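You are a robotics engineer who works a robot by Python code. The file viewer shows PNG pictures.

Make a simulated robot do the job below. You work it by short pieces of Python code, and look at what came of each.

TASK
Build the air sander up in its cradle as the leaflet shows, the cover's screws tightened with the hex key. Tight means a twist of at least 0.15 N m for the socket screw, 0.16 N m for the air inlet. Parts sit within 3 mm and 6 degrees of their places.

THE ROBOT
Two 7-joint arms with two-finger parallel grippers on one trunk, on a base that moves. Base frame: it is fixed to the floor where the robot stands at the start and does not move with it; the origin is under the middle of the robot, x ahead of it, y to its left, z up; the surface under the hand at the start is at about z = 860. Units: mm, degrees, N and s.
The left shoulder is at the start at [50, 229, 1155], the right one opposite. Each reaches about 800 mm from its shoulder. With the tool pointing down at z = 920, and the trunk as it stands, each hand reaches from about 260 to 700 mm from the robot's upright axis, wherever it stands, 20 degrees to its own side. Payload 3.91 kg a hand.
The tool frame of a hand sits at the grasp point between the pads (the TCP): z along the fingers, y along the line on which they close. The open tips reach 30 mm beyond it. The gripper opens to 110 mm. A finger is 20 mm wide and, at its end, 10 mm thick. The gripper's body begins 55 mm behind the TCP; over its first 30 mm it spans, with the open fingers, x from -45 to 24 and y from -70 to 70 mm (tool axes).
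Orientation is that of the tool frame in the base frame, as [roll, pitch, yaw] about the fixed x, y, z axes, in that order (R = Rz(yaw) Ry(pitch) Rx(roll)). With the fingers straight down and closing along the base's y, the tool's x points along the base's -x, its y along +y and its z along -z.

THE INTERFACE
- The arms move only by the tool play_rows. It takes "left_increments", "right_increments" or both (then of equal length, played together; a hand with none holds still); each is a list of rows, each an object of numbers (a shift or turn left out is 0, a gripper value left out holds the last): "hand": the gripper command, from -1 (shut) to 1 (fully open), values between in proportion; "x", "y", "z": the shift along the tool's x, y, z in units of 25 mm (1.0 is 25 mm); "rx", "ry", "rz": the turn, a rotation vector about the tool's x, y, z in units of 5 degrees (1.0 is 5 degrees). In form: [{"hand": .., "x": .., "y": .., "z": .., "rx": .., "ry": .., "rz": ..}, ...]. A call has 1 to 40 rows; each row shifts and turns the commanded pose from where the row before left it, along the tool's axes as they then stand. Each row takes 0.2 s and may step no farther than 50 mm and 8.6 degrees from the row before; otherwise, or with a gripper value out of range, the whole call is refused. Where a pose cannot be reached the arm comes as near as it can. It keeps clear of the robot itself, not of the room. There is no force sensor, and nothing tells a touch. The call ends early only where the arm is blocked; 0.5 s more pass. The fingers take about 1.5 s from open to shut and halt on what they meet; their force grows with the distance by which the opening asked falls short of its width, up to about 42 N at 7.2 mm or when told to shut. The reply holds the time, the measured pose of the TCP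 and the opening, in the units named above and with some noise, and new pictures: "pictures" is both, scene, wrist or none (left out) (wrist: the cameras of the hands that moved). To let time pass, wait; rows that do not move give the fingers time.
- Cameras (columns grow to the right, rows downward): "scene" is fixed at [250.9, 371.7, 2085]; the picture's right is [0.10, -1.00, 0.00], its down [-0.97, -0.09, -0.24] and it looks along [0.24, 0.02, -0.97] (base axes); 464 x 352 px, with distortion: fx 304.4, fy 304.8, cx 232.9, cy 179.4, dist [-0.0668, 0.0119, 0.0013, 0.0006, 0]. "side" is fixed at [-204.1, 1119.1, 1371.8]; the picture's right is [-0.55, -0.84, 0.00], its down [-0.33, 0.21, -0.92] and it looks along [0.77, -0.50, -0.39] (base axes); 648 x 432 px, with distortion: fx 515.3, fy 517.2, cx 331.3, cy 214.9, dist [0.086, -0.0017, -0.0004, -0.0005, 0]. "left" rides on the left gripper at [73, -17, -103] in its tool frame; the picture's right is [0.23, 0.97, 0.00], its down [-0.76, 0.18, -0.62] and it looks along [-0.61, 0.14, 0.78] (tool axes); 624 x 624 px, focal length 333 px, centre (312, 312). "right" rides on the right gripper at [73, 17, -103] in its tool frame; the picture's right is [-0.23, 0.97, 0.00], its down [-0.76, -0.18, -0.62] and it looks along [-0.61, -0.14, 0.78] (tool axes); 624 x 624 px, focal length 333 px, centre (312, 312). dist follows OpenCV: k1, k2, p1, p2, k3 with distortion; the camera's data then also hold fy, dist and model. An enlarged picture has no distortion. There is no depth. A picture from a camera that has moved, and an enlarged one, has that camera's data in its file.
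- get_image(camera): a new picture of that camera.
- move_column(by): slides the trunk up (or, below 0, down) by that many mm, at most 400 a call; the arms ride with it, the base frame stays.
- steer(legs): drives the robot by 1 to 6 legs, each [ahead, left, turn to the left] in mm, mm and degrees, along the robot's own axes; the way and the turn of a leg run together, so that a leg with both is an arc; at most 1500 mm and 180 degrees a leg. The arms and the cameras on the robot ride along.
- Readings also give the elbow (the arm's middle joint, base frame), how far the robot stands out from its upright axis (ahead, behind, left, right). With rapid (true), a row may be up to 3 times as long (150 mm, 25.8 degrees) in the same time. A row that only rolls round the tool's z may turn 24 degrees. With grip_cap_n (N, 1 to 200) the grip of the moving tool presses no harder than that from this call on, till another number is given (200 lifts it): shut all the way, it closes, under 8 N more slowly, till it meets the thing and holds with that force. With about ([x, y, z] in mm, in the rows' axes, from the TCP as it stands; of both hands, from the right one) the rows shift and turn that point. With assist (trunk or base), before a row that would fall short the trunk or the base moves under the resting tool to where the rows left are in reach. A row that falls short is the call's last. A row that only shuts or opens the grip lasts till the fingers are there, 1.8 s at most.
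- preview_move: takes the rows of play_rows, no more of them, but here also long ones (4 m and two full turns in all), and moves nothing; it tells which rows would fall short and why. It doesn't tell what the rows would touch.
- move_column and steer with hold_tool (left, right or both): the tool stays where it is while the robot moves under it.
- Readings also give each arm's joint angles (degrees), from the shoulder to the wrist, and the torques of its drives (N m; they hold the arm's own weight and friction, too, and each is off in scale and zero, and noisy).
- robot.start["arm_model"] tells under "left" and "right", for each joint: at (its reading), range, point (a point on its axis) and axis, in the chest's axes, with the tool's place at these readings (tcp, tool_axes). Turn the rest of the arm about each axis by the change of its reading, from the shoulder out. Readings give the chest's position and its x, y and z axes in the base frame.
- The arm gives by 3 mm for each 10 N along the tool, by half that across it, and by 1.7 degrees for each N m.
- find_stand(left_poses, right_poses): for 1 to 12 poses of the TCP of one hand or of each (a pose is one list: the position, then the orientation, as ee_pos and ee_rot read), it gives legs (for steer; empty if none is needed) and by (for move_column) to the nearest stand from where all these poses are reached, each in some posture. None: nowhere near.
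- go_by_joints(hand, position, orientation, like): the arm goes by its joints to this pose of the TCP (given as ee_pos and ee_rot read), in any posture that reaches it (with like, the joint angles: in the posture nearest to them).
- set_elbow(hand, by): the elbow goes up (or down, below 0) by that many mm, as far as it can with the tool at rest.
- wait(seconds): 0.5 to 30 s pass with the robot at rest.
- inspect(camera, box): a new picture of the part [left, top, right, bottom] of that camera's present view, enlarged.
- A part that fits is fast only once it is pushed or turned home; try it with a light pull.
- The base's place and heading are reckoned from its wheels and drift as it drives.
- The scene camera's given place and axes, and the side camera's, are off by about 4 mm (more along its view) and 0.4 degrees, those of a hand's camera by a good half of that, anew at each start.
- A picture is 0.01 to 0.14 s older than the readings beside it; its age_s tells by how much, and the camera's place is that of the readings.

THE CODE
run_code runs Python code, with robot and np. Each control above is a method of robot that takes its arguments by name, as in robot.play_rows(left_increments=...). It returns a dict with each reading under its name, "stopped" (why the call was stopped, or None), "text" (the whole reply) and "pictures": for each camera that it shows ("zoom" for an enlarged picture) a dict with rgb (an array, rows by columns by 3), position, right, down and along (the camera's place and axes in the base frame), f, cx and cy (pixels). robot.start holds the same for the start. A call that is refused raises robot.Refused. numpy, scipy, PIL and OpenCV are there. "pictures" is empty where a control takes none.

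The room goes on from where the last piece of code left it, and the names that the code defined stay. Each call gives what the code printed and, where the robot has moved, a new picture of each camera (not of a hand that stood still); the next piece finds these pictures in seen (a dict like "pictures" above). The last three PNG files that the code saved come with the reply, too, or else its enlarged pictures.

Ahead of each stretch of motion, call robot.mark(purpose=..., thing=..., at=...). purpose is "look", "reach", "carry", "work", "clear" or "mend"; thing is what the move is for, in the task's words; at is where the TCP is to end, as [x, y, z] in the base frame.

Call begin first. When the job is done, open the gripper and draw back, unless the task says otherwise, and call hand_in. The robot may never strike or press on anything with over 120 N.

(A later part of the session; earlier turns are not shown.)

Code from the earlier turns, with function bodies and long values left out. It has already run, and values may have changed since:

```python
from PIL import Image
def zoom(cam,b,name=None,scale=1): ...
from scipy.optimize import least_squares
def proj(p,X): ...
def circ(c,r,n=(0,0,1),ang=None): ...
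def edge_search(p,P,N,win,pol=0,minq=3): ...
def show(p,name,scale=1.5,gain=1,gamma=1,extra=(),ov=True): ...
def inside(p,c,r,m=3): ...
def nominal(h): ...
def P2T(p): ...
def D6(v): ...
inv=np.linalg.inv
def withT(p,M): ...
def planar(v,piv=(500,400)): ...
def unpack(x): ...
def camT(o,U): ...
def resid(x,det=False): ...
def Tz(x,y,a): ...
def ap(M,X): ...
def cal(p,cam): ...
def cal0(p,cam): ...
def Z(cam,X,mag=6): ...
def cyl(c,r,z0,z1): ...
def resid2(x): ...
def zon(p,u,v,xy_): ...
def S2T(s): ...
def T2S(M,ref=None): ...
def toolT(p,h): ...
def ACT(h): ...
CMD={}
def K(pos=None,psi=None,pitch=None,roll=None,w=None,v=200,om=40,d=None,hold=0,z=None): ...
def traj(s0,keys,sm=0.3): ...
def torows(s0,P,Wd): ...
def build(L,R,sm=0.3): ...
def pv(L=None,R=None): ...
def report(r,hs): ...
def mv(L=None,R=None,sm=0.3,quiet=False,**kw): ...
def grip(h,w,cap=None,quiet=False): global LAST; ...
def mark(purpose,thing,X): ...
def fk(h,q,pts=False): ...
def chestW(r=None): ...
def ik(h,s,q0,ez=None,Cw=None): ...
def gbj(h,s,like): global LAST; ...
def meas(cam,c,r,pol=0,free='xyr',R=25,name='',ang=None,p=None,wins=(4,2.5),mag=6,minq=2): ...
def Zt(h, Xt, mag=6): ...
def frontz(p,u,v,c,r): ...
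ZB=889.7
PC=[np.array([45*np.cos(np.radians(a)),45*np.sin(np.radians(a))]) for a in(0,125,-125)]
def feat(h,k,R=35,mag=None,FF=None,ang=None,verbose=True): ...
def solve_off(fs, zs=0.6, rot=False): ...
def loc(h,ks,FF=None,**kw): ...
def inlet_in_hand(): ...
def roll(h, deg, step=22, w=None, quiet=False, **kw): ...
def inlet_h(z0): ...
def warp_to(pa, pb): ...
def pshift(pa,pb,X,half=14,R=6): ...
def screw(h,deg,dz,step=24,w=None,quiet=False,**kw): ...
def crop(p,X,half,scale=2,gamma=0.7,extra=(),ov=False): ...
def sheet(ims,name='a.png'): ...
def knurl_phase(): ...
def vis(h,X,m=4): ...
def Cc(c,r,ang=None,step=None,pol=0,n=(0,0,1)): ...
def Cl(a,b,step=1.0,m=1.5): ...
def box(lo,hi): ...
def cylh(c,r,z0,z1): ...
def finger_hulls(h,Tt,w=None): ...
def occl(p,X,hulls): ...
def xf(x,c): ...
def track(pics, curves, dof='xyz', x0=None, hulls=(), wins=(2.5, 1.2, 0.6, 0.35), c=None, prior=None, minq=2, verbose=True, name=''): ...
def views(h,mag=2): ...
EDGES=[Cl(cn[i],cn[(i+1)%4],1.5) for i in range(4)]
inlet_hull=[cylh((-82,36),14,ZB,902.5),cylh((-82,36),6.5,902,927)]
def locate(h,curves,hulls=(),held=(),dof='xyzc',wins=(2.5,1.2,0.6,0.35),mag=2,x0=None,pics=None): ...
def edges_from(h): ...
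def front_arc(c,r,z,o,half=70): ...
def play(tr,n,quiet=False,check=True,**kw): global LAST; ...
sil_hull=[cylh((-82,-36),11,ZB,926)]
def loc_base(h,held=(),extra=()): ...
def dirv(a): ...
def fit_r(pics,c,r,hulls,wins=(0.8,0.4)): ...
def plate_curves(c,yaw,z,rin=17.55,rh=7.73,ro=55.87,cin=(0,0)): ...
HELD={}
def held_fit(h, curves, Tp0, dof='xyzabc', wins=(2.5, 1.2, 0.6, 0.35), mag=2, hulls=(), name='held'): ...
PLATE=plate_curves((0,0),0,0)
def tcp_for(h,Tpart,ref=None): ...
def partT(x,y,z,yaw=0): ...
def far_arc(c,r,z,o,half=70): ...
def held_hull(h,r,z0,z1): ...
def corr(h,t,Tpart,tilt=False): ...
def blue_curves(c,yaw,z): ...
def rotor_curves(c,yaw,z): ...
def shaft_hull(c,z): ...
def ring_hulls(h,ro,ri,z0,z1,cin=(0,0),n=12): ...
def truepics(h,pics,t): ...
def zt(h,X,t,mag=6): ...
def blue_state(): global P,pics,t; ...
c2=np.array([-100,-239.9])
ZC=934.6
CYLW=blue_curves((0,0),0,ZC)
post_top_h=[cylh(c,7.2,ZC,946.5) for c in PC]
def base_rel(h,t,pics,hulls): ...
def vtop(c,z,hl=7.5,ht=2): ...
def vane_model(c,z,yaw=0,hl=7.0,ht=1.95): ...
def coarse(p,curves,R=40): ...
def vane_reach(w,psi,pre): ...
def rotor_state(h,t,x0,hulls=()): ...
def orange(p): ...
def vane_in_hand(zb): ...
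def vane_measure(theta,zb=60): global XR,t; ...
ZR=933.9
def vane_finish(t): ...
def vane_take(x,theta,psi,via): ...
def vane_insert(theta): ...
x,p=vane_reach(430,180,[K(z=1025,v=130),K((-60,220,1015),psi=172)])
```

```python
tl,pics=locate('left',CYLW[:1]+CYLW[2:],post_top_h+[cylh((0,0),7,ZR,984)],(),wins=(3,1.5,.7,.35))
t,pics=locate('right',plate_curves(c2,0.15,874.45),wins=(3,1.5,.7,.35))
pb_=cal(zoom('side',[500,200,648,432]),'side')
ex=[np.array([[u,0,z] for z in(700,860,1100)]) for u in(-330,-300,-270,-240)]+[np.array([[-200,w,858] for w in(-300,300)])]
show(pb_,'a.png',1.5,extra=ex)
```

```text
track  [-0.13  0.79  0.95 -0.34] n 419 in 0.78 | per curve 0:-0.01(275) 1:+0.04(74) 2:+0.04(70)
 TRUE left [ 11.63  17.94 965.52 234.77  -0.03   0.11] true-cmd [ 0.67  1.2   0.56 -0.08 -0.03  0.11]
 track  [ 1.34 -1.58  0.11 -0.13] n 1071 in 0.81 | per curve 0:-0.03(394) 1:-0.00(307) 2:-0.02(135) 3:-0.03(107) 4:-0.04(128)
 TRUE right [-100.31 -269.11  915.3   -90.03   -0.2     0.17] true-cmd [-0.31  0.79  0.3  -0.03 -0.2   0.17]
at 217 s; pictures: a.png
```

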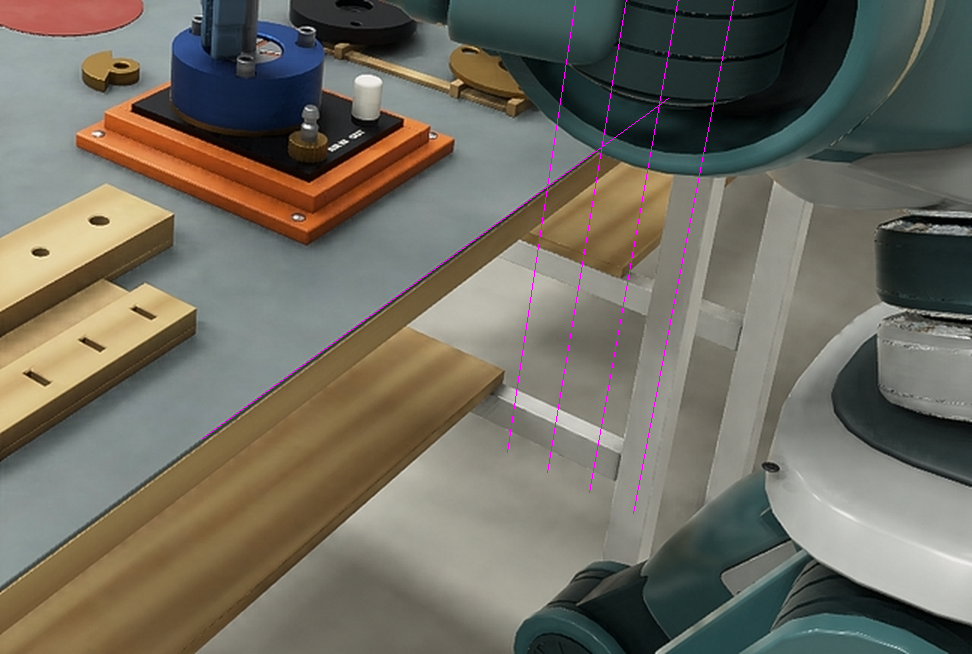

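```python
mark('reach','upper brass plate',[-100,-264,899.7])
r=mv(L=[K(z=1020,v=130,psi=228),K((110,150,1080),psi=150,w=48,om=42)],R=[K(d=(0.3,0,-15.6),v=30),K(d=(0,5.2,0),v=15)])
t,pics=locate('right',plate_curves(c2,0.15,874.45),wins=(3,1.5,.7,.35))
pc=Z('scene',(0,0,935));ps=Z('side',(0,0,940))
sheet([crop(pc,(0,0,935),200,3),crop(ps,(0,0,940),(300,200),2)])
```

```text
left t=219.8 act [ 111.03  150.37 1081.77  149.58    0.33   -0.03] err [ 1.03  0.37  1.77 -0.42  0.33 -0.03] w 48.3
    q [100.1, 27.8, -83.9, 75.1, -84.1, 102.4, 17.9] tq [14.45, 0.08, 6.37, -0.68, 0.16, -0.05, -0.11] chest z 1153.3
right t=219.8 act [ -98.89 -266.18  899.26  -90.16   -0.1     0.22] err [ 0.81 -1.48 -0.14 -0.16 -0.1   0.22] w 110.0
    q [79.8, 71.3, -92.9, 131.8, -101.1, 82.9, -28.4] tq [7.14, 0.81, 5.61, 0.58, 0.02, 0.01, 0.02] chest z 1153.3
 track  [ 1.18 -1.49  0.67 -0.11] n 987 in 0.81 | per curve 0:-0.04(314) 1:-0.01(300) 2:-0.01(134) 3:-0.01(127) 4:-0.09(112)
 TRUE right [-100.07 -264.69  898.59  -90.05   -0.1     0.22] true-cmd [-0.37  0.01 -0.81 -0.05 -0.1   0.22]
at 220 s; pictures: scene, right, left, side, a.png
```

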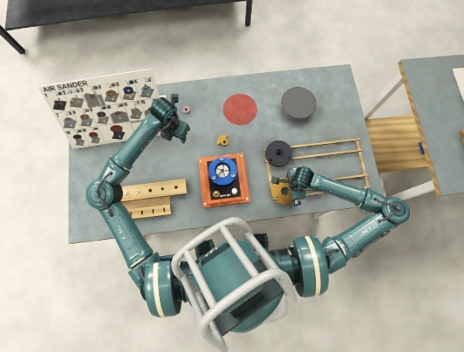

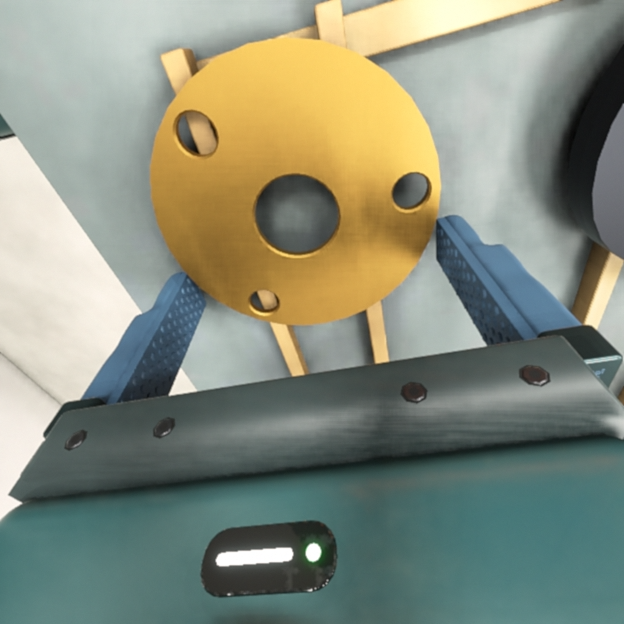

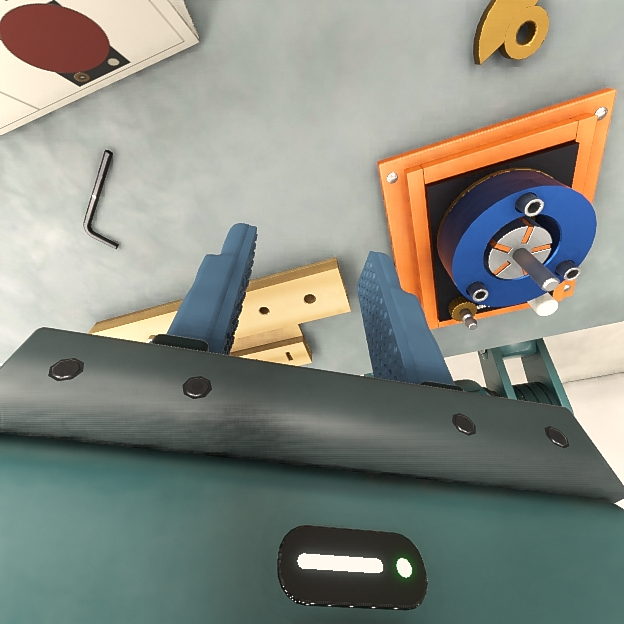

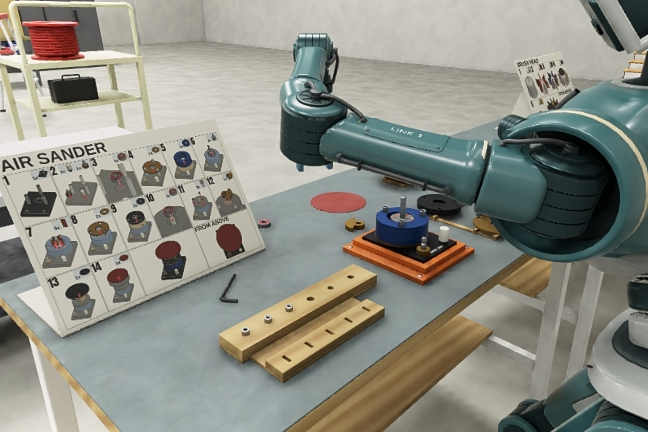

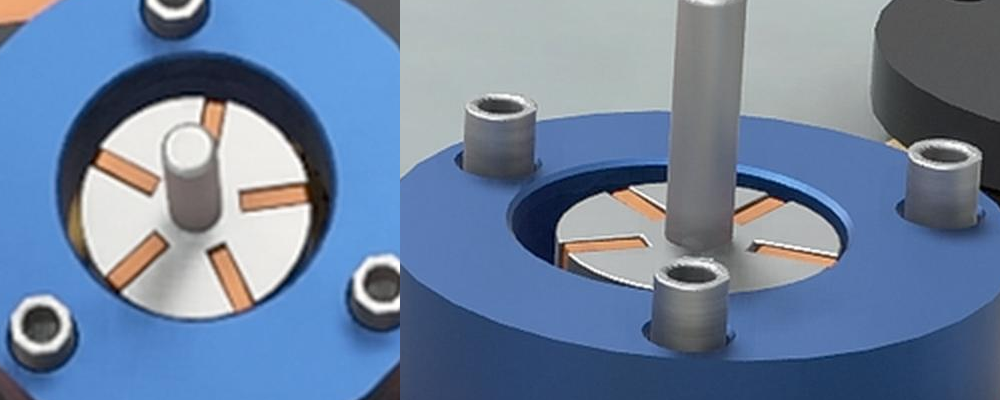

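```python
mv(R=[K(d=(0,1.8,0.3),hold=0.4),K(w=0,hold=0.8)],sm=0.01,grip_cap_n=200)
Tp0=inv(S2T([-100,-262.9,898.9,-90,0,0]))@partT(*c2,874.45,0.15)
Tp,pics=held_fit('right',PLATE,Tp0)
mark('carry','upper brass plate',[0,-23,980])
r=mv(R=[K(d=(0,0,8),v=25)])
Tp,pics=held_fit('right',PLATE,Tp)
sheet([crop(Z('side',(-100,-240,880)),(-100,-240,880),(300,150),2)])
```

```text
right t=221.2 act [ -98.41 -263.14  900.38  -90.06   -0.09    0.13] err [ 1.29 -0.24  0.68 -0.06 -0.09  0.13] w 107.6
    q [79.8, 70.8, -92.7, 131.6, -101.0, 83.1, -28.2] tq [7.8, 0.16, 5.85, 1.12, 0.05, 0.17, -0.04] chest z 1153.3
 track held [-0.04  0.2  -0.31  0.46 -0.    0.06] n 989 in 0.90 | per curve 0:-0.03(319) 1:+0.01(304) 2:-0.02(137) 3:-0.02(136) 4:-0.02(93)
  part in tool [23.2  -0.04 24.76] tilt [-0.46 -0.  ]
right t=222.3 act [ -99.29 -266.28  909.09  -90.05   -0.17    0.08] err [ 0.41 -3.38  1.39 -0.05 -0.17  0.08] w 106.7
    q [80.7, 71.3, -91.8, 132.2, -99.6, 84.3, -28.2] tq [8.1, -0.35, 6.69, 1.02, 0.08, 0.04, 0.15] chest z 1153.3
 track held [ 0.    1.3  -2.01 -7.42  0.   -0.15] n 984 in 0.94 | per curve 0:-0.03(317) 1:+0.00(300) 2:-0.03(130) 3:-0.04(127) 4:-0.01(110)
  part in tool [24.51 -0.04 26.76] tilt [ 6.94 -0.01]
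at 222 s; pictures: scene, right, side, a.png
```

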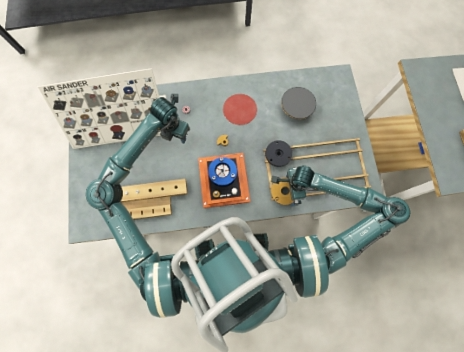

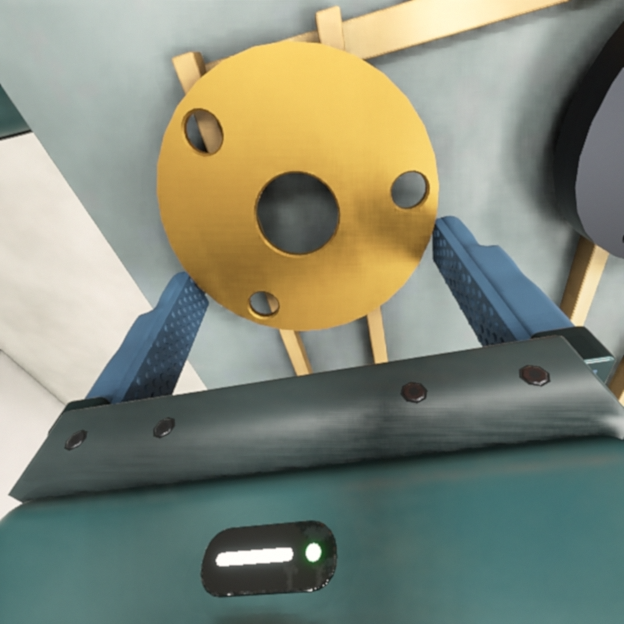

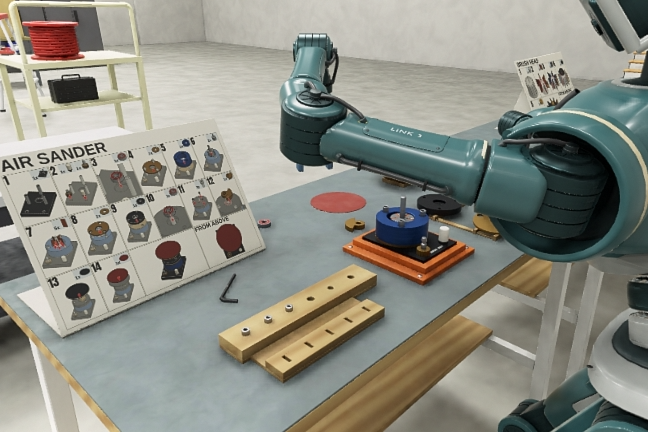

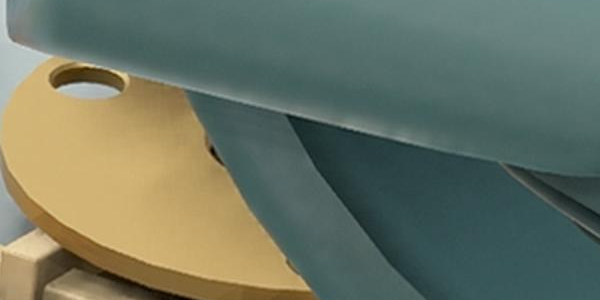

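```python
mark('mend','upper brass plate',[-100,-263,899])
mv(R=[K(d=(0,0,-8.3),v=20)],quiet=True)
grip('right',110,quiet=True)
t,pics=locate('right',plate_curves(c2,0.15,874.45),wins=(3,1.5,.7,.35),dof='xyzabc')
pc=Z('scene',(-100,-240,874));x=track([pc],plate_curves(c2,0.15,874.45),'xyc',wins=(3,1.5,.8),hulls=finger_hulls('right',S2T(t))+[ap(S2T(t),box((-50,-50,-240),(50,50,-85)))],c=(*c2,874),name='scene plate')
BETA=125
def pair(c,z,beta,dist,lean=0):
    e=dirv(beta);return np.array([*(np.array(c[:2])+dist*e),z,beta-180,-lean,0]),np.array([*(np.array(c[:2])-dist*e),z,beta-360,-lean,0])
def KS(s,**k): return K(s[:3],psi=s[3],pitch=s[4],roll=s[5],**k)
for name,c in(('plate',c2),('cover',(60,-240))):
    a,b=pair(c,901,BETA,72);a1,b1=pair(c,901,BETA,60);a2,b2=pair(c,1025,BETA,60);a3,b3=pair((0,0),1025,BETA,60);a4,b4=pair((0,0),964,BETA,60)
    tr={}
    for h,ss,pre in(('left',(a,a1,a2,a3,a4),[K((-60,0,1040),psi=20)]),('right',(b,b1,b2,b3,b4),[K((-100,-290,950),psi=-160)])):
        P=[CMD[h]]+[np.r_[k['pos'],k['psi'],0,0] for k in pre]+[ss[0]+[0,0,50,0,0,0]]+list(ss)
        P=np.concatenate([np.linspace(P[i],P[i+1],5)[1:] for i in range(len(P)-1)]);tr[h]=P
    print(name,robot.preview_move(**{h+'_increments':torows(CMD[h],P,[None]*len(P)) for h,P in tr.items()})['text'])
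sheet([crop(pc,(-100,-240,874),200,2,ov=True)])
```

```text
track  [ 1.58  0.99  0.1   0.31 -0.28 -0.23] n 1006 in 0.90 | per curve 0:-0.03(340) 1:+0.01(300) 2:-0.02(136) 3:-0.02(125) 4:-0.02(105)
 TRUE right [ -99.73 -264.83  899.68  -89.95   -0.5    -0.01] true-cmd [-0.03 -1.93  0.28  0.05 -0.5  -0.01]
 track scene plate [ 0.45  1.29 -0.74] n 272 in 0.47 | per curve 0:-0.03(121) 1:-0.08(72) 2:+0.36(9) 3:-0.28(70)
plate every row is in reach
cover left hand would fall short: row 16, 17, 18, 19, 20 (row 16: joint 2 at its end (1 is at the shoulder); short by 4.0 mm and 0.0 degrees; another posture of the arm reaches the last pose; with assist the robot looks for a place from which the rows are in reach)
at 224 s; pictures: scene, right, side, a.png
```

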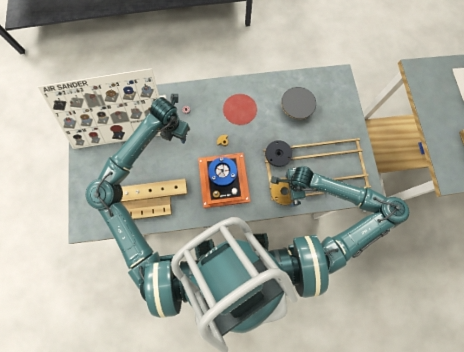

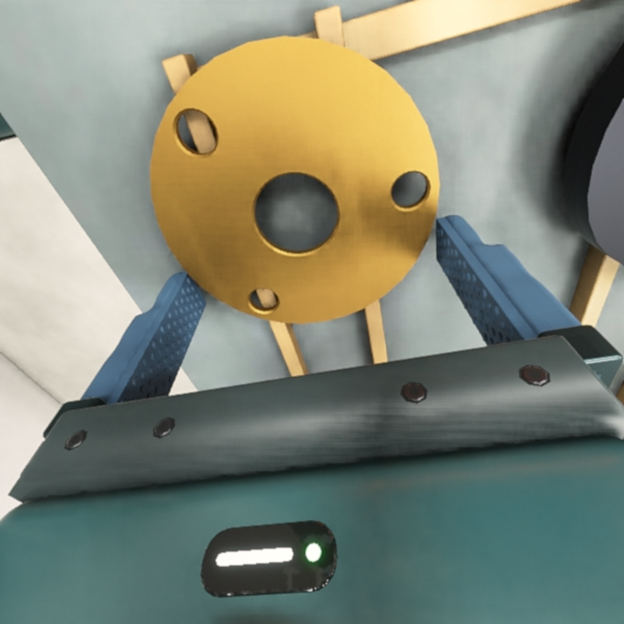

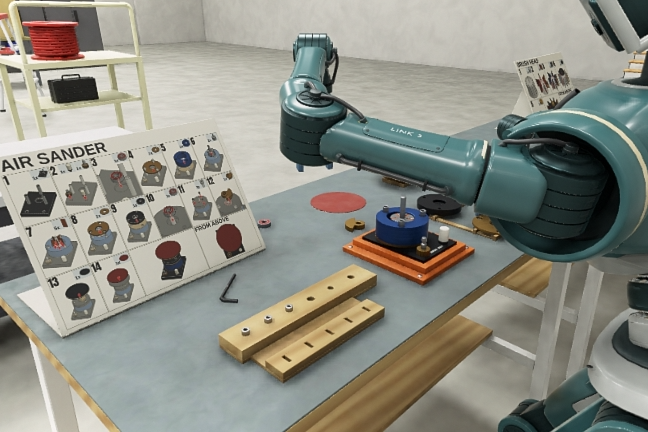

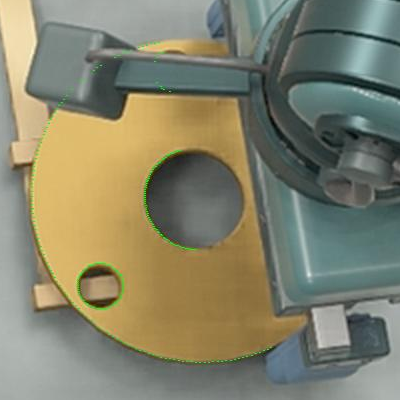

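```python
c2=np.array([-99.8,-238.6])
a,b=pair(c2,912,BETA,73)
mark('reach','upper brass plate',b)
Lk=[K((20,90,1080),psi=80,w=30,om=42),K((-120,-90,1040),psi=-25,om=42),KS(a+[0,0,50,0,0,0],v=120),KS(a,v=45)]
Rk=[K(d=(0,-6,5),v=30),K(z=945,v=80),K((-75,-292,965),psi=-170,w=30,om=42),KS(b+[0,0,40,0,0,0],om=42),KS(b,v=40)]
r=mv(L=Lk,R=Rk)
def both(curves,**k):
    out={}
    for h in('left','right'):
        o=[x for x in('left','right') if x!=h][0]
        out[h]=locate(h,curves,list(k.get('hulls',[]))+finger_hulls(o,S2T(ACT(o))),wins=k.get('wins',(3,1.5,.7,.35)),dof=k.get('dof','xyzc'))[0]
    return out
tt=both(plate_curves(c2,0,874.45))
sheet([Image.new('RGB',(8,8))])
```

```text
left t=230.9 act [-141.35 -177.86  910.55  -55.1    -0.22    0.22] err [ 0.32  0.94 -1.45 -0.1  -0.22  0.22] w 30.2
    q [83.2, -17.3, -94.0, 86.4, -96.6, 87.6, -131.2] tq [10.37, -0.96, 6.47, 0.66, 0.02, -0.04, -0.03] chest z 1152.4
right t=230.9 act [ -58.08 -298.36  911.81 -234.94    0.29    0.07] err [-0.15  0.04 -0.19  0.06  0.29  0.07] w 30.0
    q [82.0, 71.6, -90.9, 122.3, -96.9, 84.3, 106.0] tq [8.57, 0.77, 6.23, 0.4, -0.01, 0.06, 0.05] chest z 1152.4
 track  [ 1.57  0.   -0.59 -0.16] n 174 in 0.83 | per curve 0:+0.00(62) 1:-0.02(40) 3:-0.04(72)
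 TRUE left [-142.92 -177.87  911.14  -54.94   -0.22    0.22] true-cmd [-1.25  0.94 -0.86  0.06 -0.22  0.22]
 track  [3.06 1.7  0.26 2.41] n 117 in 0.86 | per curve 0:+0.00(69) 1:-0.01(37) 4:-0.07(11)
 TRUE right [ -61.21 -299.92  911.54 -237.34    0.29    0.07] true-cmd [-3.29 -1.53 -0.46 -2.34  0.29  0.07]
at 231 s; pictures: scene, right, left, side, a.png
```

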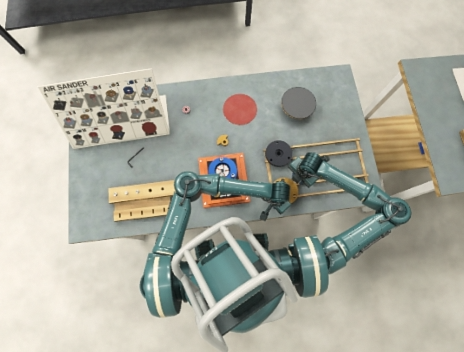

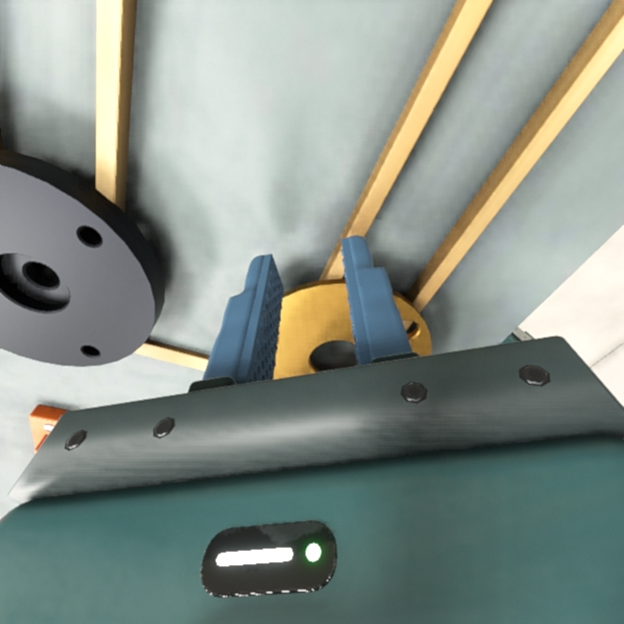

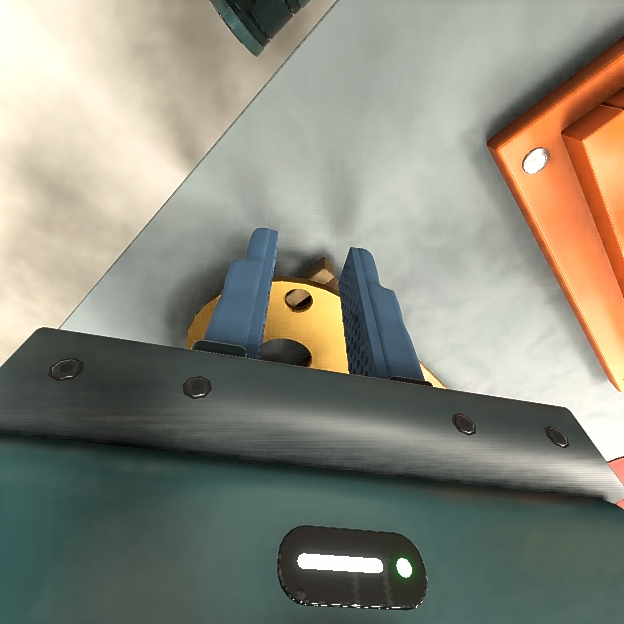

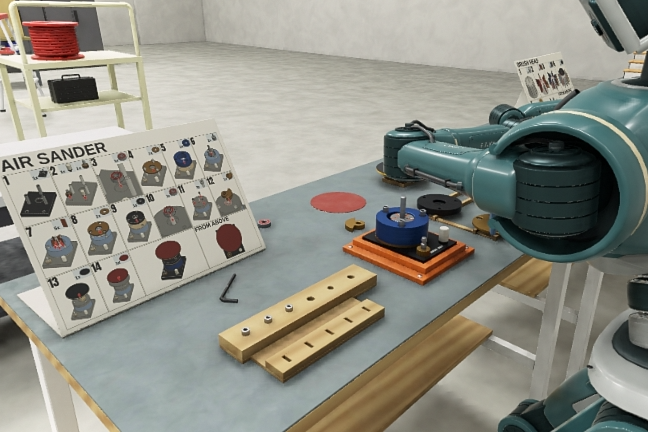

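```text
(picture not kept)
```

```python
tt=both(plate_curves(c2,0,874.45),dof='xyz')
a,b=pair(c2,900.6,BETA,66)
r=mv(L=[K(d=(a-tt['left'])[:3]+[-0.3,0.3,-0.3],v=20)],R=[K(d=(b-tt['right'])[:3]+[0,0,-0.2],v=20)])
tt=both(plate_curves(c2,0,874.45),dof='xyz')
for h in tt: print(h,inv(S2T(tt[h]))@np.r_[c2,874.45,1])
sheet([crop(Zt(h,(-8,0,28),3.5),(-8,0,28),(300,200),1) for h in tt])
```

```text
track  [ 1.39 -0.01 -0.49] n 190 in 0.86 | per curve 0:+0.01(64) 1:-0.02(40) 3:-0.03(86)
 TRUE left [-142.74 -177.85  911.04  -55.1    -0.22    0.22] true-cmd [-1.07  0.95 -0.96 -0.1  -0.22  0.22]
 track  [ 0.61 -0.11  0.29] n 124 in 0.88 | per curve 0:+0.02(68) 1:-0.01(37) 4:-0.00(19)
 TRUE right [ -58.7  -298.25  911.52 -234.94    0.29    0.07] true-cmd [-0.77  0.15 -0.48  0.06  0.29  0.07]
left t=232.1 act [-137.05 -186.52  903.18  -55.07   -0.19    0.12] err [-0.17 -1.34  1.91 -0.07 -0.19  0.12] w 30.2
    q [82.4, -18.5, -95.0, 83.5, -97.1, 86.6, -132.7] tq [10.03, -1.89, 6.51, 0.37, 0.06, -0.02, -0.09] chest z 1152.4
right t=232.1 act [ -60.88 -293.64  901.61 -234.81    0.29    0.11] err [ 0.29 -0.83  0.72  0.19  0.29  0.11] w 30.0
    q [80.6, 71.0, -91.6, 122.7, -98.5, 83.0, 107.2] tq [7.28, 0.09, 5.73, 0.9, -0.12, -0.04, -0.01] chest z 1152.4
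 track  [ 0.69 -1.6   1.3 ] n 219 in 0.88 | per curve 0:+0.00(69) 1:-0.03(37) 3:-0.03(113)
 TRUE left [-137.75 -184.92  901.88  -55.07   -0.19    0.12] true-cmd [-0.86  0.27  0.61 -0.07 -0.19  0.12]
 track  [ 0.31 -0.22  0.39] n 115 in 0.88 | per curve 0:+0.01(63) 1:-0.01(33) 4:+0.01(19)
 TRUE right [ -61.19 -293.42  901.22 -234.81    0.29    0.11] true-cmd [-0.02 -0.61  0.33  0.19  0.29  0.11]
left [-65.645   0.312  27.643   1.   ]
right [-67.184  -0.093  26.431   1.   ]
at 232 s; pictures: scene, right, left, side, a.png
```

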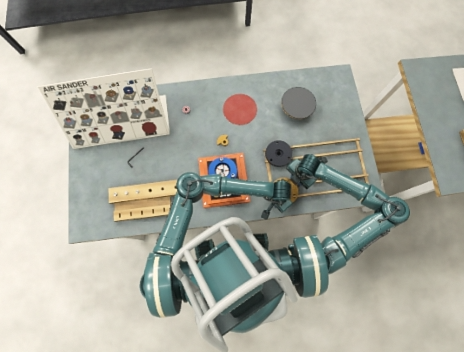

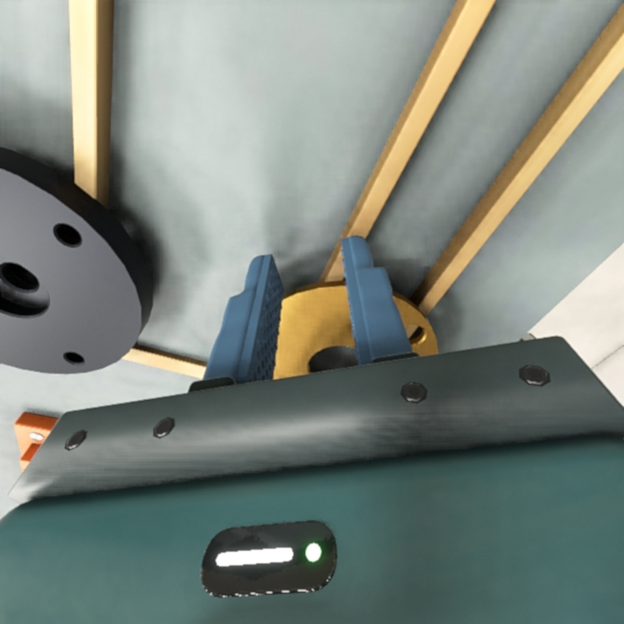

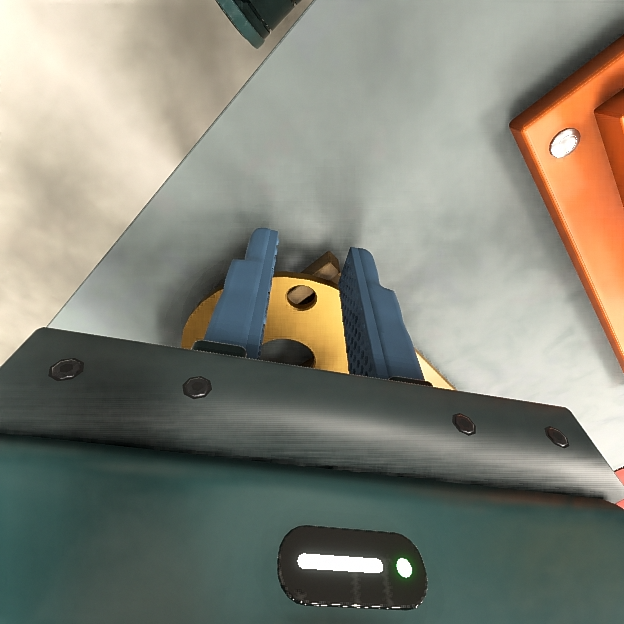

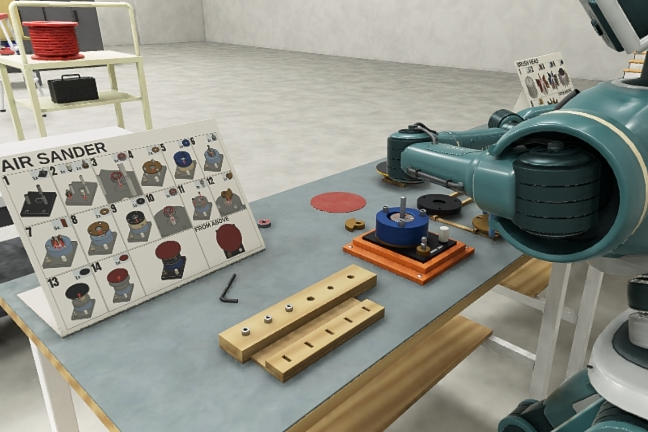

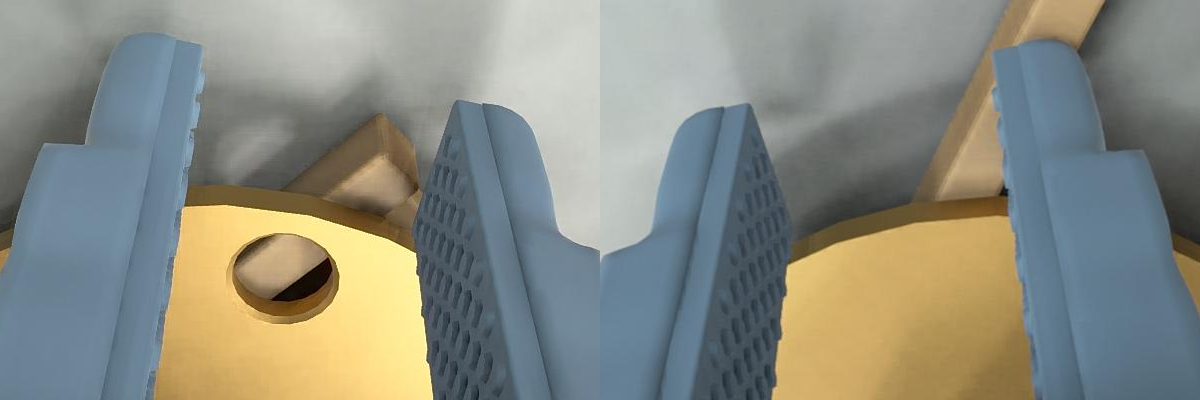

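```python
e=dirv(BETA)
r=mv(L=[K(d=(*(-1.0*e),-1.2),hold=0.3),K(d=(*(-3.9*e),0),hold=0.6)],R=[K(d=(*(2.4*e),-0.3),hold=0.3),K(d=(*(4.0*e),0),hold=0.6)],sm=0.2)
def held2(curves,dof='xyz'):
    for h in('left','right'): held_fit(h,curves,HELD[h],dof=dof if isinstance(dof,str) else dof[h],name=h)
for h,s in zip(('left','right'),pair(c2,900.6,BETA,63.8)): HELD[h]=inv(S2T(s))@partT(*c2,874.45)
held2(PLATE)
mark('carry','upper brass plate',[36,-52,975])
r=mv(L=[K(d=(0,0,10),v=20)],R=[K(d=(0,0,10),v=20)])
held2(PLATE)
sheet([crop(Zt(h,(-8,0,28),3.5),(-8,0,28),(300,200),1) for h in tt])
```

```text
left t=233.5 act [-135.91 -184.94  900.43  -55.      0.05    0.31] err [-1.84  4.26  0.37 -0.    0.05  0.31] w 30.3
    q [82.3, -18.8, -95.1, 82.8, -97.1, 86.7, -133.1] tq [10.69, -2.09, 6.87, -0.5, -0.49, -0.85, -0.18] chest z 1152.5
right t=233.5 act [ -62.18 -291.48  902.7  -234.87    0.76    0.16] err [ 2.66 -3.91  2.12  0.13  0.76  0.16] w 29.6
    q [80.6, 70.6, -91.5, 123.5, -99.1, 83.5, 108.5] tq [6.73, -2.2, 5.62, 2.94, 1.52, -0.89, 0.14] chest z 1152.5
 track left [-0.03  0.05  0.57] n 221 in 0.83 | per curve 0:+0.02(71) 1:-0.03(37) 3:-0.03(113)
  part in tool [-63.74   0.    25.58] tilt [0. 0.]
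 track right [ 0.3  -0.79  0.3 ] n 125 in 0.59 | per curve 0:+0.01(72) 1:-0.01(30) 4:-0.05(23)
  part in tool [-62.98   0.21  25.85] tilt [0. 0.]
left t=234.6 act [-136.6  -186.16  907.68  -55.1     0.29    0.14] err [-2.53  3.04 -2.39 -0.1   0.29  0.14] w 30.1
    q [83.1, -18.9, -94.2, 82.9, -96.1, 87.6, -133.0] tq [12.23, -1.8, 8.55, -0.05, -0.6, -1.1, -0.09] chest z 1152.4
right t=234.6 act [ -63.11 -289.87  909.3  -234.78    0.68    0.13] err [ 1.74 -2.3  -1.28  0.22  0.68  0.13] w 29.6
    q [81.3, 70.8, -90.8, 123.8, -98.0, 84.5, 108.4] tq [7.85, -0.94, 6.25, 3.03, 1.21, -0.62, 0.23] chest z 1152.4
 track left [ 0.17 -0.08 -0.21] n 223 in 0.83 | per curve 0:+0.03(68) 1:-0.01(36) 3:-0.04(119)
  part in tool [-63.9    0.09  25.79] tilt [0. 0.]
 track right [ 0.26 -0.25  0.58] n 126 in 0.62 | per curve 0:+0.00(72) 1:-0.02(29) 4:-0.12(25)
  part in tool [-62.62   0.14  25.27] tilt [0. 0.]
at 235 s; pictures: scene, right, left, side, a.png
```

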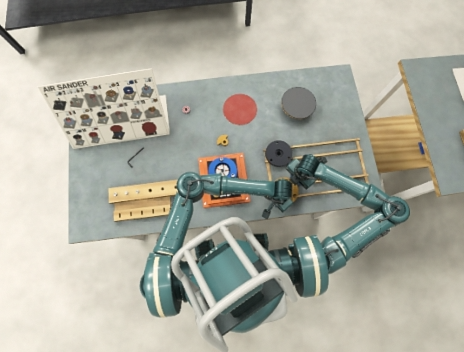

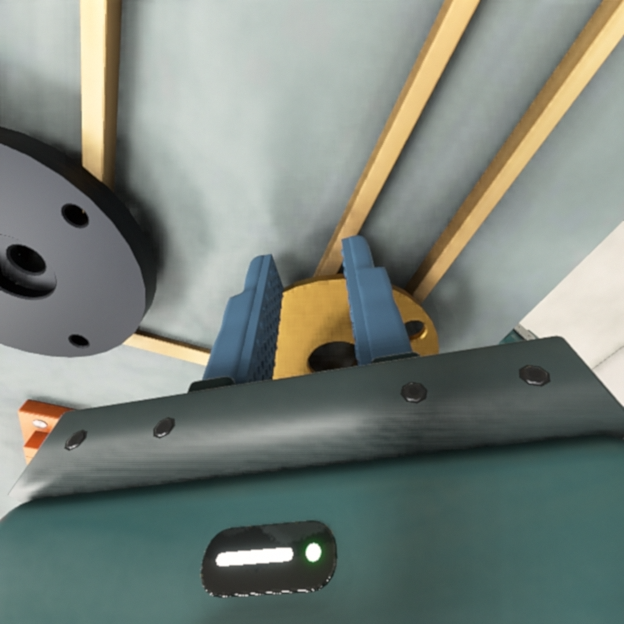

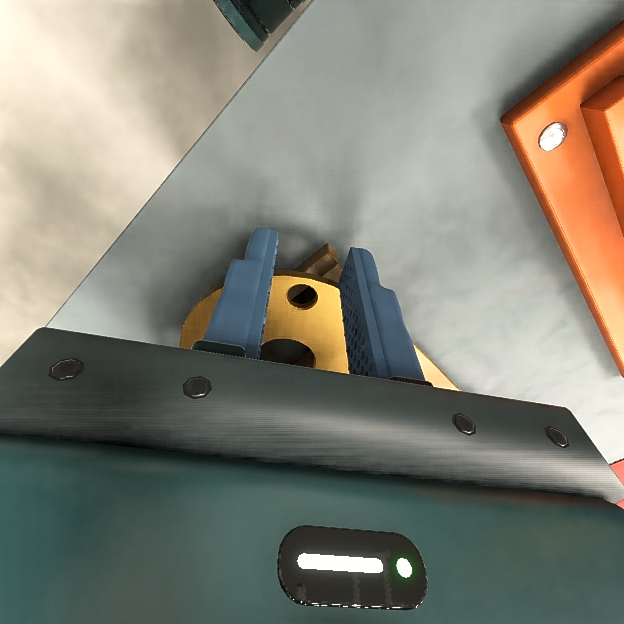

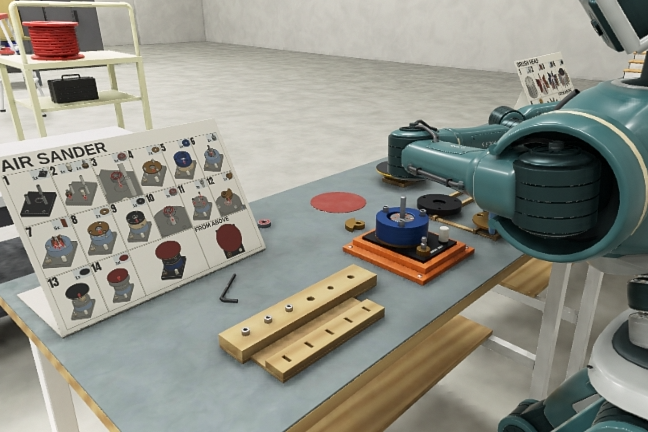

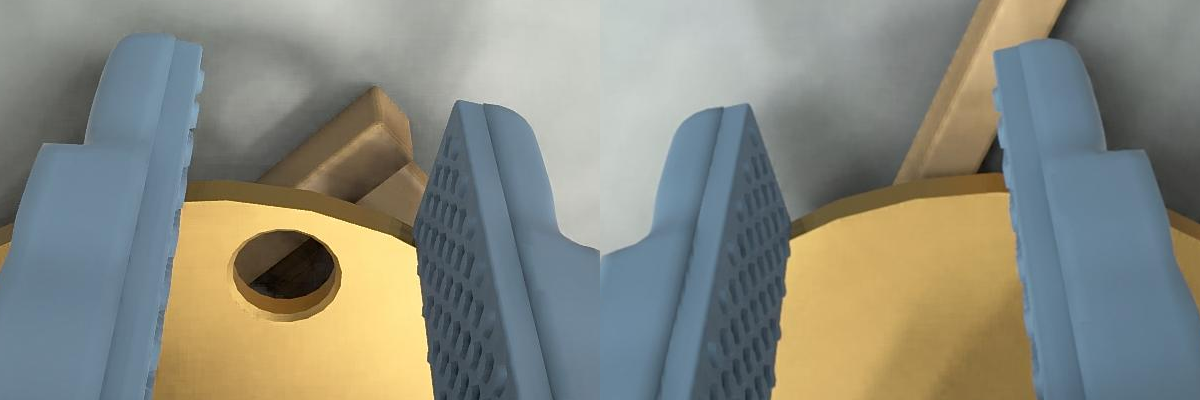

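```python
def both_mv(keys,sm=0.4,**kw): return mv(L=keys,R=keys,sm=sm,**kw)
r=mv(L=[K(d=(*(-4*e),3),hold=0.6),K(d=(0,0,100),v=110),K(d=(55,140,10),v=130),K(d=(44.8,98.6,0),v=130),K(d=(0,0,-33),v=45),K(d=(0,0,-8),v=20)],
     R=[K(d=(*(4*e),3),hold=0.6),K(d=(0,0,100),v=110),K(d=(55,140,10),v=130),K(d=(44.8,98.6,0),v=130),K(d=(0,0,-33),v=45),K(d=(0,0,-8),v=20)],sm=0.5)
held2(PLATE)
ps=Z('side',(0,0,950))
sheet([crop(ps,(0,0,950),(380,260),2),crop(Zt('left',(-18,0,30),4),(-18,0,30),260,1)])
```

```text
left t=240.3 act [-35.19  51.69 980.22 -55.31   1.37   0.13] err [-3.22  5.56 -1.84 -0.31  1.37  0.13] w 30.6
    q [86.0, 24.7, -82.1, 108.2, -91.1, 98.3, -152.1] tq [14.69, -4.09, 9.95, -1.86, -1.49, -3.34, -0.04] chest z 1152.8
right t=240.3 act [  37.59  -51.62  981.89 -235.06    1.54    0.25] err [ 4.93 -5.93 -0.69 -0.06  1.54  0.25] w 30.1
    q [90.6, 21.6, -87.2, 92.7, -90.5, 94.2, 126.3] tq [12.7, -7.61, 10.12, 3.38, 2.99, -2.14, 0.21] chest z 1152.8
 track left [-0.78  0.92  1.6 ] n 201 in 0.73 | per curve 0:+0.02(62) 1:-0.10(27) 3:-0.06(112)
  part in tool [-62.7   -0.02  24.19] tilt [0. 0.]
 track right [ 0.79 -0.54  1.04] n 105 in 0.52 | per curve 0:+0.01(63) 1:-0.02(25) 4:-0.02(17)
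  part in tool [-61.73  -0.2   24.22] tilt [0. 0.]
at 240 s; pictures: scene, right, left, side, a.png
```

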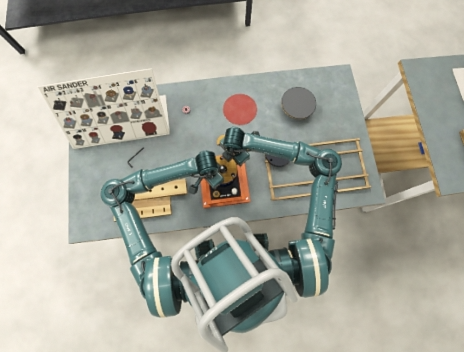

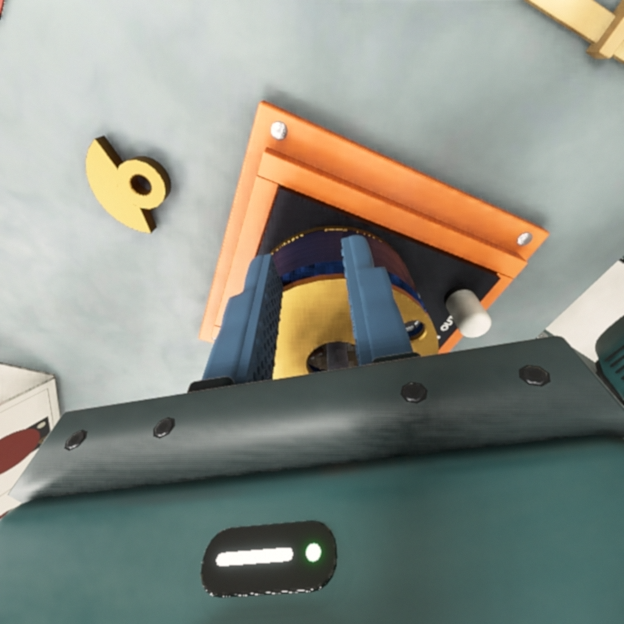

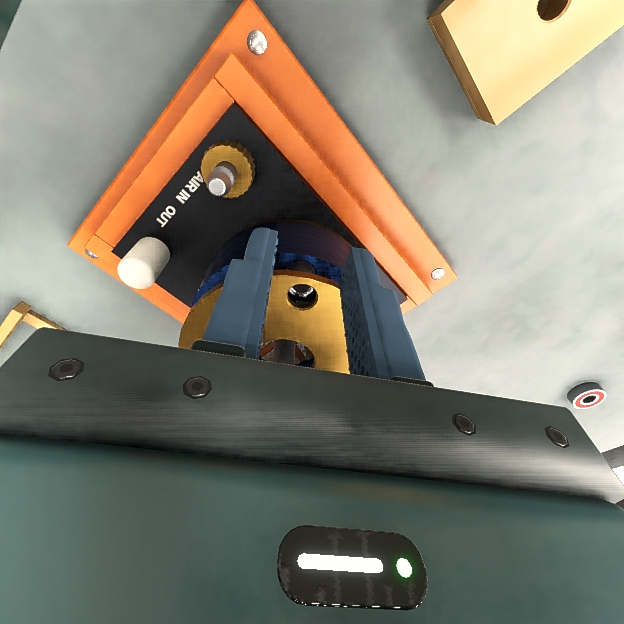

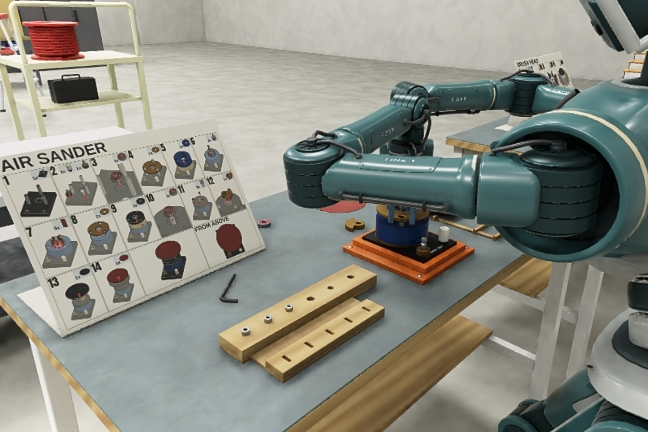

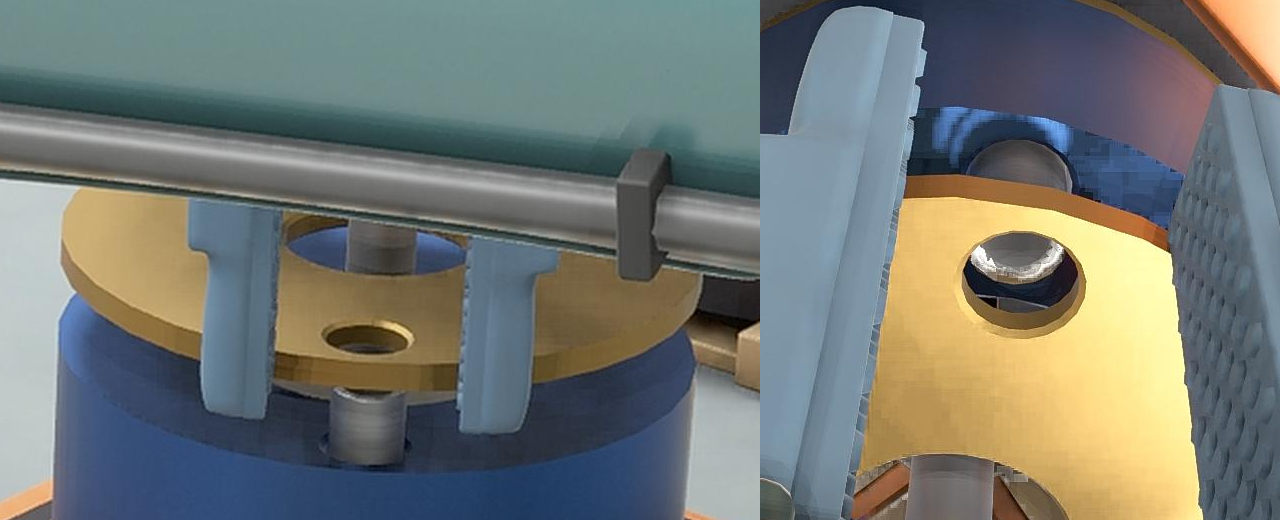

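```python
def bundle(cams,bodies,wins=(2.5,1.2,0.6,0.35),verbose=True):
    # cams: {name:(pics,sig6,hulls)}; bodies: {name:(curves,T0,sig6,hulls in body frame)}; curves may be callables of the camera place
    cn_=list(cams);bn=list(bodies);x=np.zeros(6*(len(cn_)+len(bn)));sig=np.concatenate([cams[c][1] for c in cn_]+[bodies[b][2] for b in bn]).astype(float);fr=sig>0
    def poses(x):
        Cm={c:xf(x[6*i:6*i+6],np.array(cams[c][3])) for i,c in enumerate(cn_)}
        Bm={b:xf(x[6*(len(cn_)+i):][:6],bodies[b][1][:3,3])@bodies[b][1] for i,b in enumerate(bn)};return Cm,Bm
    for w in wins:
        Cm,Bm=poses(x);D=[]
        for c in cn_:
            pics,_,hulls,_=cams[c];A=inv(Cm[c])
            for p in pics: p['ov']=[]
            for b in bn:
                cv=bodies[b][0];cv=cv(ap(inv(A@Bm[b]),pics[0]['position']),c) if callable(cv) else cv
                if not cv: continue
                X0=np.concatenate([k[0] for k in cv]);T0=np.concatenate([k[1] for k in cv]);M=A@Bm[b];X=ap(M,X0);Tn=T0@M[:3,:3].T
                Hs=list(hulls)+[ap(A@Bm[o],k) for o in bn for k in bodies[o][3] if o!=b]
                for p in pics:
                    H,W=p['rgb'].shape[:2];P=proj(p,X);ok=(P[:,0]>0)&(P[:,0]<W)&(P[:,1]>0)&(P[:,1]<H)
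                    if ok.sum()<3: continue
                    ii=np.where(ok)[0];ii=ii[~occl(p,X[ii],Hs)]
                    if 'mask' in p: ii=ii[p['mask'](P[ii])]
                    if len(ii)<3: continue
                    t_=proj(p,X[ii]+0.01*Tn[ii])-P[ii];N=np.stack([t_[:,1],-t_[:,0]],1);N/=np.linalg.norm(N,axis=1)[:,None]
                    k=p['f']/np.median((X[ii]-p['position'])@p['along']);E,g=edge_search(p,P[ii],N,max(2.0,w*k),0,2)
                    if g.sum(): D.append((c,b,p,X0[ii[g]],E[g],N[g],k))
        def f(y,det=False):
            u=x.copy();u[fr]=y;Cm,Bm=poses(u);e=[((proj(p,ap(inv(Cm[c])@Bm[b],X0))-E)*N).sum(1)/k for c,b,p,X0,E,N,k in D]
            if det: return e
            fs=max(0.05,w/6);e=np.concatenate(e);e=np.sign(e)*fs*np.sqrt(np.log1p((e/fs)**2))
            return np.concatenate([e/0.35,y/sig[fr]])
        s=least_squares(f,x[fr]);x[fr]=s.x
    Cm,Bm=poses(x);es=f(x[fr],True);cov=np.sqrt(np.diag(inv(s.jac.T@s.jac)));sd=np.zeros_like(x);sd[fr]=cov
    for (c,b,p,X0,E,N,k) in D: p['ov'].append((proj(p,ap(inv(Cm[c])@Bm[b],X0)),E))
    if verbose:
        for i,c in enumerate(cn_): print(' cam',c,x[6*i:6*i+6].round(2),' '.join('%s:%d/%.2f'%(b,sum(len(e) for d,e in zip(D,es) if d[:2]==(c,b)),np.mean(np.abs(np.concatenate([e for d,e in zip(D,es) if d[:2]==(c,b)]+[[0]]))<0.12)) for b in bn))
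        for i,b in enumerate(bn):
            if np.any(bodies[b][2]): M=Bm[b];print(' body',b,M[:3,3].round(2),'yaw %.2f'%np.degrees(np.arctan2(M[1,0],M[0,0])),'tilt',np.degrees(M[:2,2]).round(2),'sd',sd[6*(len(cn_)+i):][:6].round(2))
    return Cm,Bm
def handcam(h,X,mags=(3,),extra=()):
    a=ACT(h);o=[x for x in('left','right') if x!=h][0]
    return ([Z(h,X,m) for m in mags]+list(extra),[3,3,3,.25,.25,.25],finger_hulls(h,S2T(a))+finger_hulls(o,S2T(ACT(o))),a[:3])
def base_curves(o,c):
    return [e_ for e_,ok in zip(EDGES,(o[1]>-60,o[0]<60,o[1]<60,o[0]>-100)) if ok] if c!='side' else []
def near_half(c,r,z,o,half=80,step=1.5):
    a0=np.degrees(np.arctan2(o[1]-c[1],o[0]-c[0]));return Cc((c[0],c[1],z),r,ang=a0+np.arange(-half,half,step))
cyl_curves=lambda o,c:[near_half((0,0),55.85,ZC,o,100)]+([near_half(PC[1],7.8,ZC,o,80,5)] if c!='right' else [])
disc_h=lambda r,z0,z1:[np.concatenate([circ((0,0,z),r,ang=np.arange(0,360,10.)) for z in(z0,z1)])]
def side_cam(X,vmin):
    p=Z('side',X);p['mask']=vmin;return ([p],[2,2,2,0,0,0],finger_hulls('left',S2T(ACT('left')))+finger_hulls('right',S2T(ACT('right'))),np.array(X,float))
v0=proj(ps,np.array([0,0,950.]))
smask=lambda P:P[:,1]>v0[1]+(-72+ (P[:,0]-v0[0]+190)*2*0.128)/2
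def plate_bundle(z0,curves=PLATE,th=4.4,side=True):
    cams={'left':handcam('left',(-20,30,945),(3,),views('left')[:2]),'right':handcam('right',(10,-30,945),(3,),views('right')[:2])}
    if side: cams['side']=side_cam((0,0,950),smask)
    bodies={'cyl':(cyl_curves,np.eye(4),[0]*6,[]),'base':(base_curves,np.eye(4),[.5,.5,.5,0,0,.3],[]),'part':(curves,partT(0,0,z0),[3,3,3,1,1,2],disc_h(56.3,-th,0.2))}
    stat=[cylh((0,0),56.5,ZB,ZC-3)*[1,1,1]]
    bodies['dummy']=([],np.eye(4),[0]*6,inlet_hull+sil_hull+[cylh((0,0),6.5,ZR,983)])
    bodies['cyl']=(cyl_curves,np.eye(4),[0]*6,disc_h(56.6,ZB,ZC))
    cams_=cams;Cm,Bm=bundle(cams,{**bodies,'cyl':(cyl_curves,np.eye(4),[0]*6,[]),'base':(lambda o,c:[k for k in [ (lambda P,T_:(P[m_],T_[m_],0) if (m_:=~occl(dict(position=o,right=cams[c][0][0]['right'],down=cams[c][0][0]['down'],along=cams[c][0][0]['along'],f=333.,cx=0,cy=0),P,disc_h(57,ZB,ZC))).any() else None)(e_[0],e_[1]) for e_ in base_curves(o,c)] if k is not None],np.eye(4),[.5,.5,.5,0,0,.3],[])})
    return Cm,Bm,cams
def plate_bundle(z0,curves=PLATE,th=4.4,side=True,T0=None):
    cams={'left':handcam('left',(-20,30,945),(3,),views('left')[:2]),'right':handcam('right',(10,-30,945),(3,),views('right')[:2])}
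    if side: cams['side']=side_cam((0,0,950),smask)
    def bc(o,c):
        out=[]
        for P,T_,_ in base_curves(o,c):
            m=~occl(cams[c][0][0],P,disc_h(58,ZB,ZC))
            if m.any(): out.append((P[m],T_[m],0))
        return out
    bodies={'cyl':(cyl_curves,np.eye(4),[0]*6,[]),'base':(bc,np.eye(4),[.5,.5,.5,0,0,.3],inlet_hull+sil_hull+[cylh((0,0),6.5,ZR,983)]),'part':(curves,partT(0,0,z0) if T0 is None else T0,[3,3,3,1,1,2],disc_h(56.3,-th,0.2))}
    Cm,Bm=bundle(cams,bodies);return Cm,Bm,cams
Cm,Bm,cams=plate_bundle(955)
sheet([crop(cams['side'][0][0],(0,0,950),(330,200),1.8,ov=True),crop(cams['left'][0][0],(-20,30,945),(250,200),1,ov=True),crop(cams['right'][0][0],(10,-30,945),(280,200),1,ov=True)])
```

```text
Traceback (most recent call last):
  File "code103", line 60
SyntaxError: assignment expression cannot be used in a comprehension iterable expression
at 240 s; pictures: none, as the robot has not moved
```

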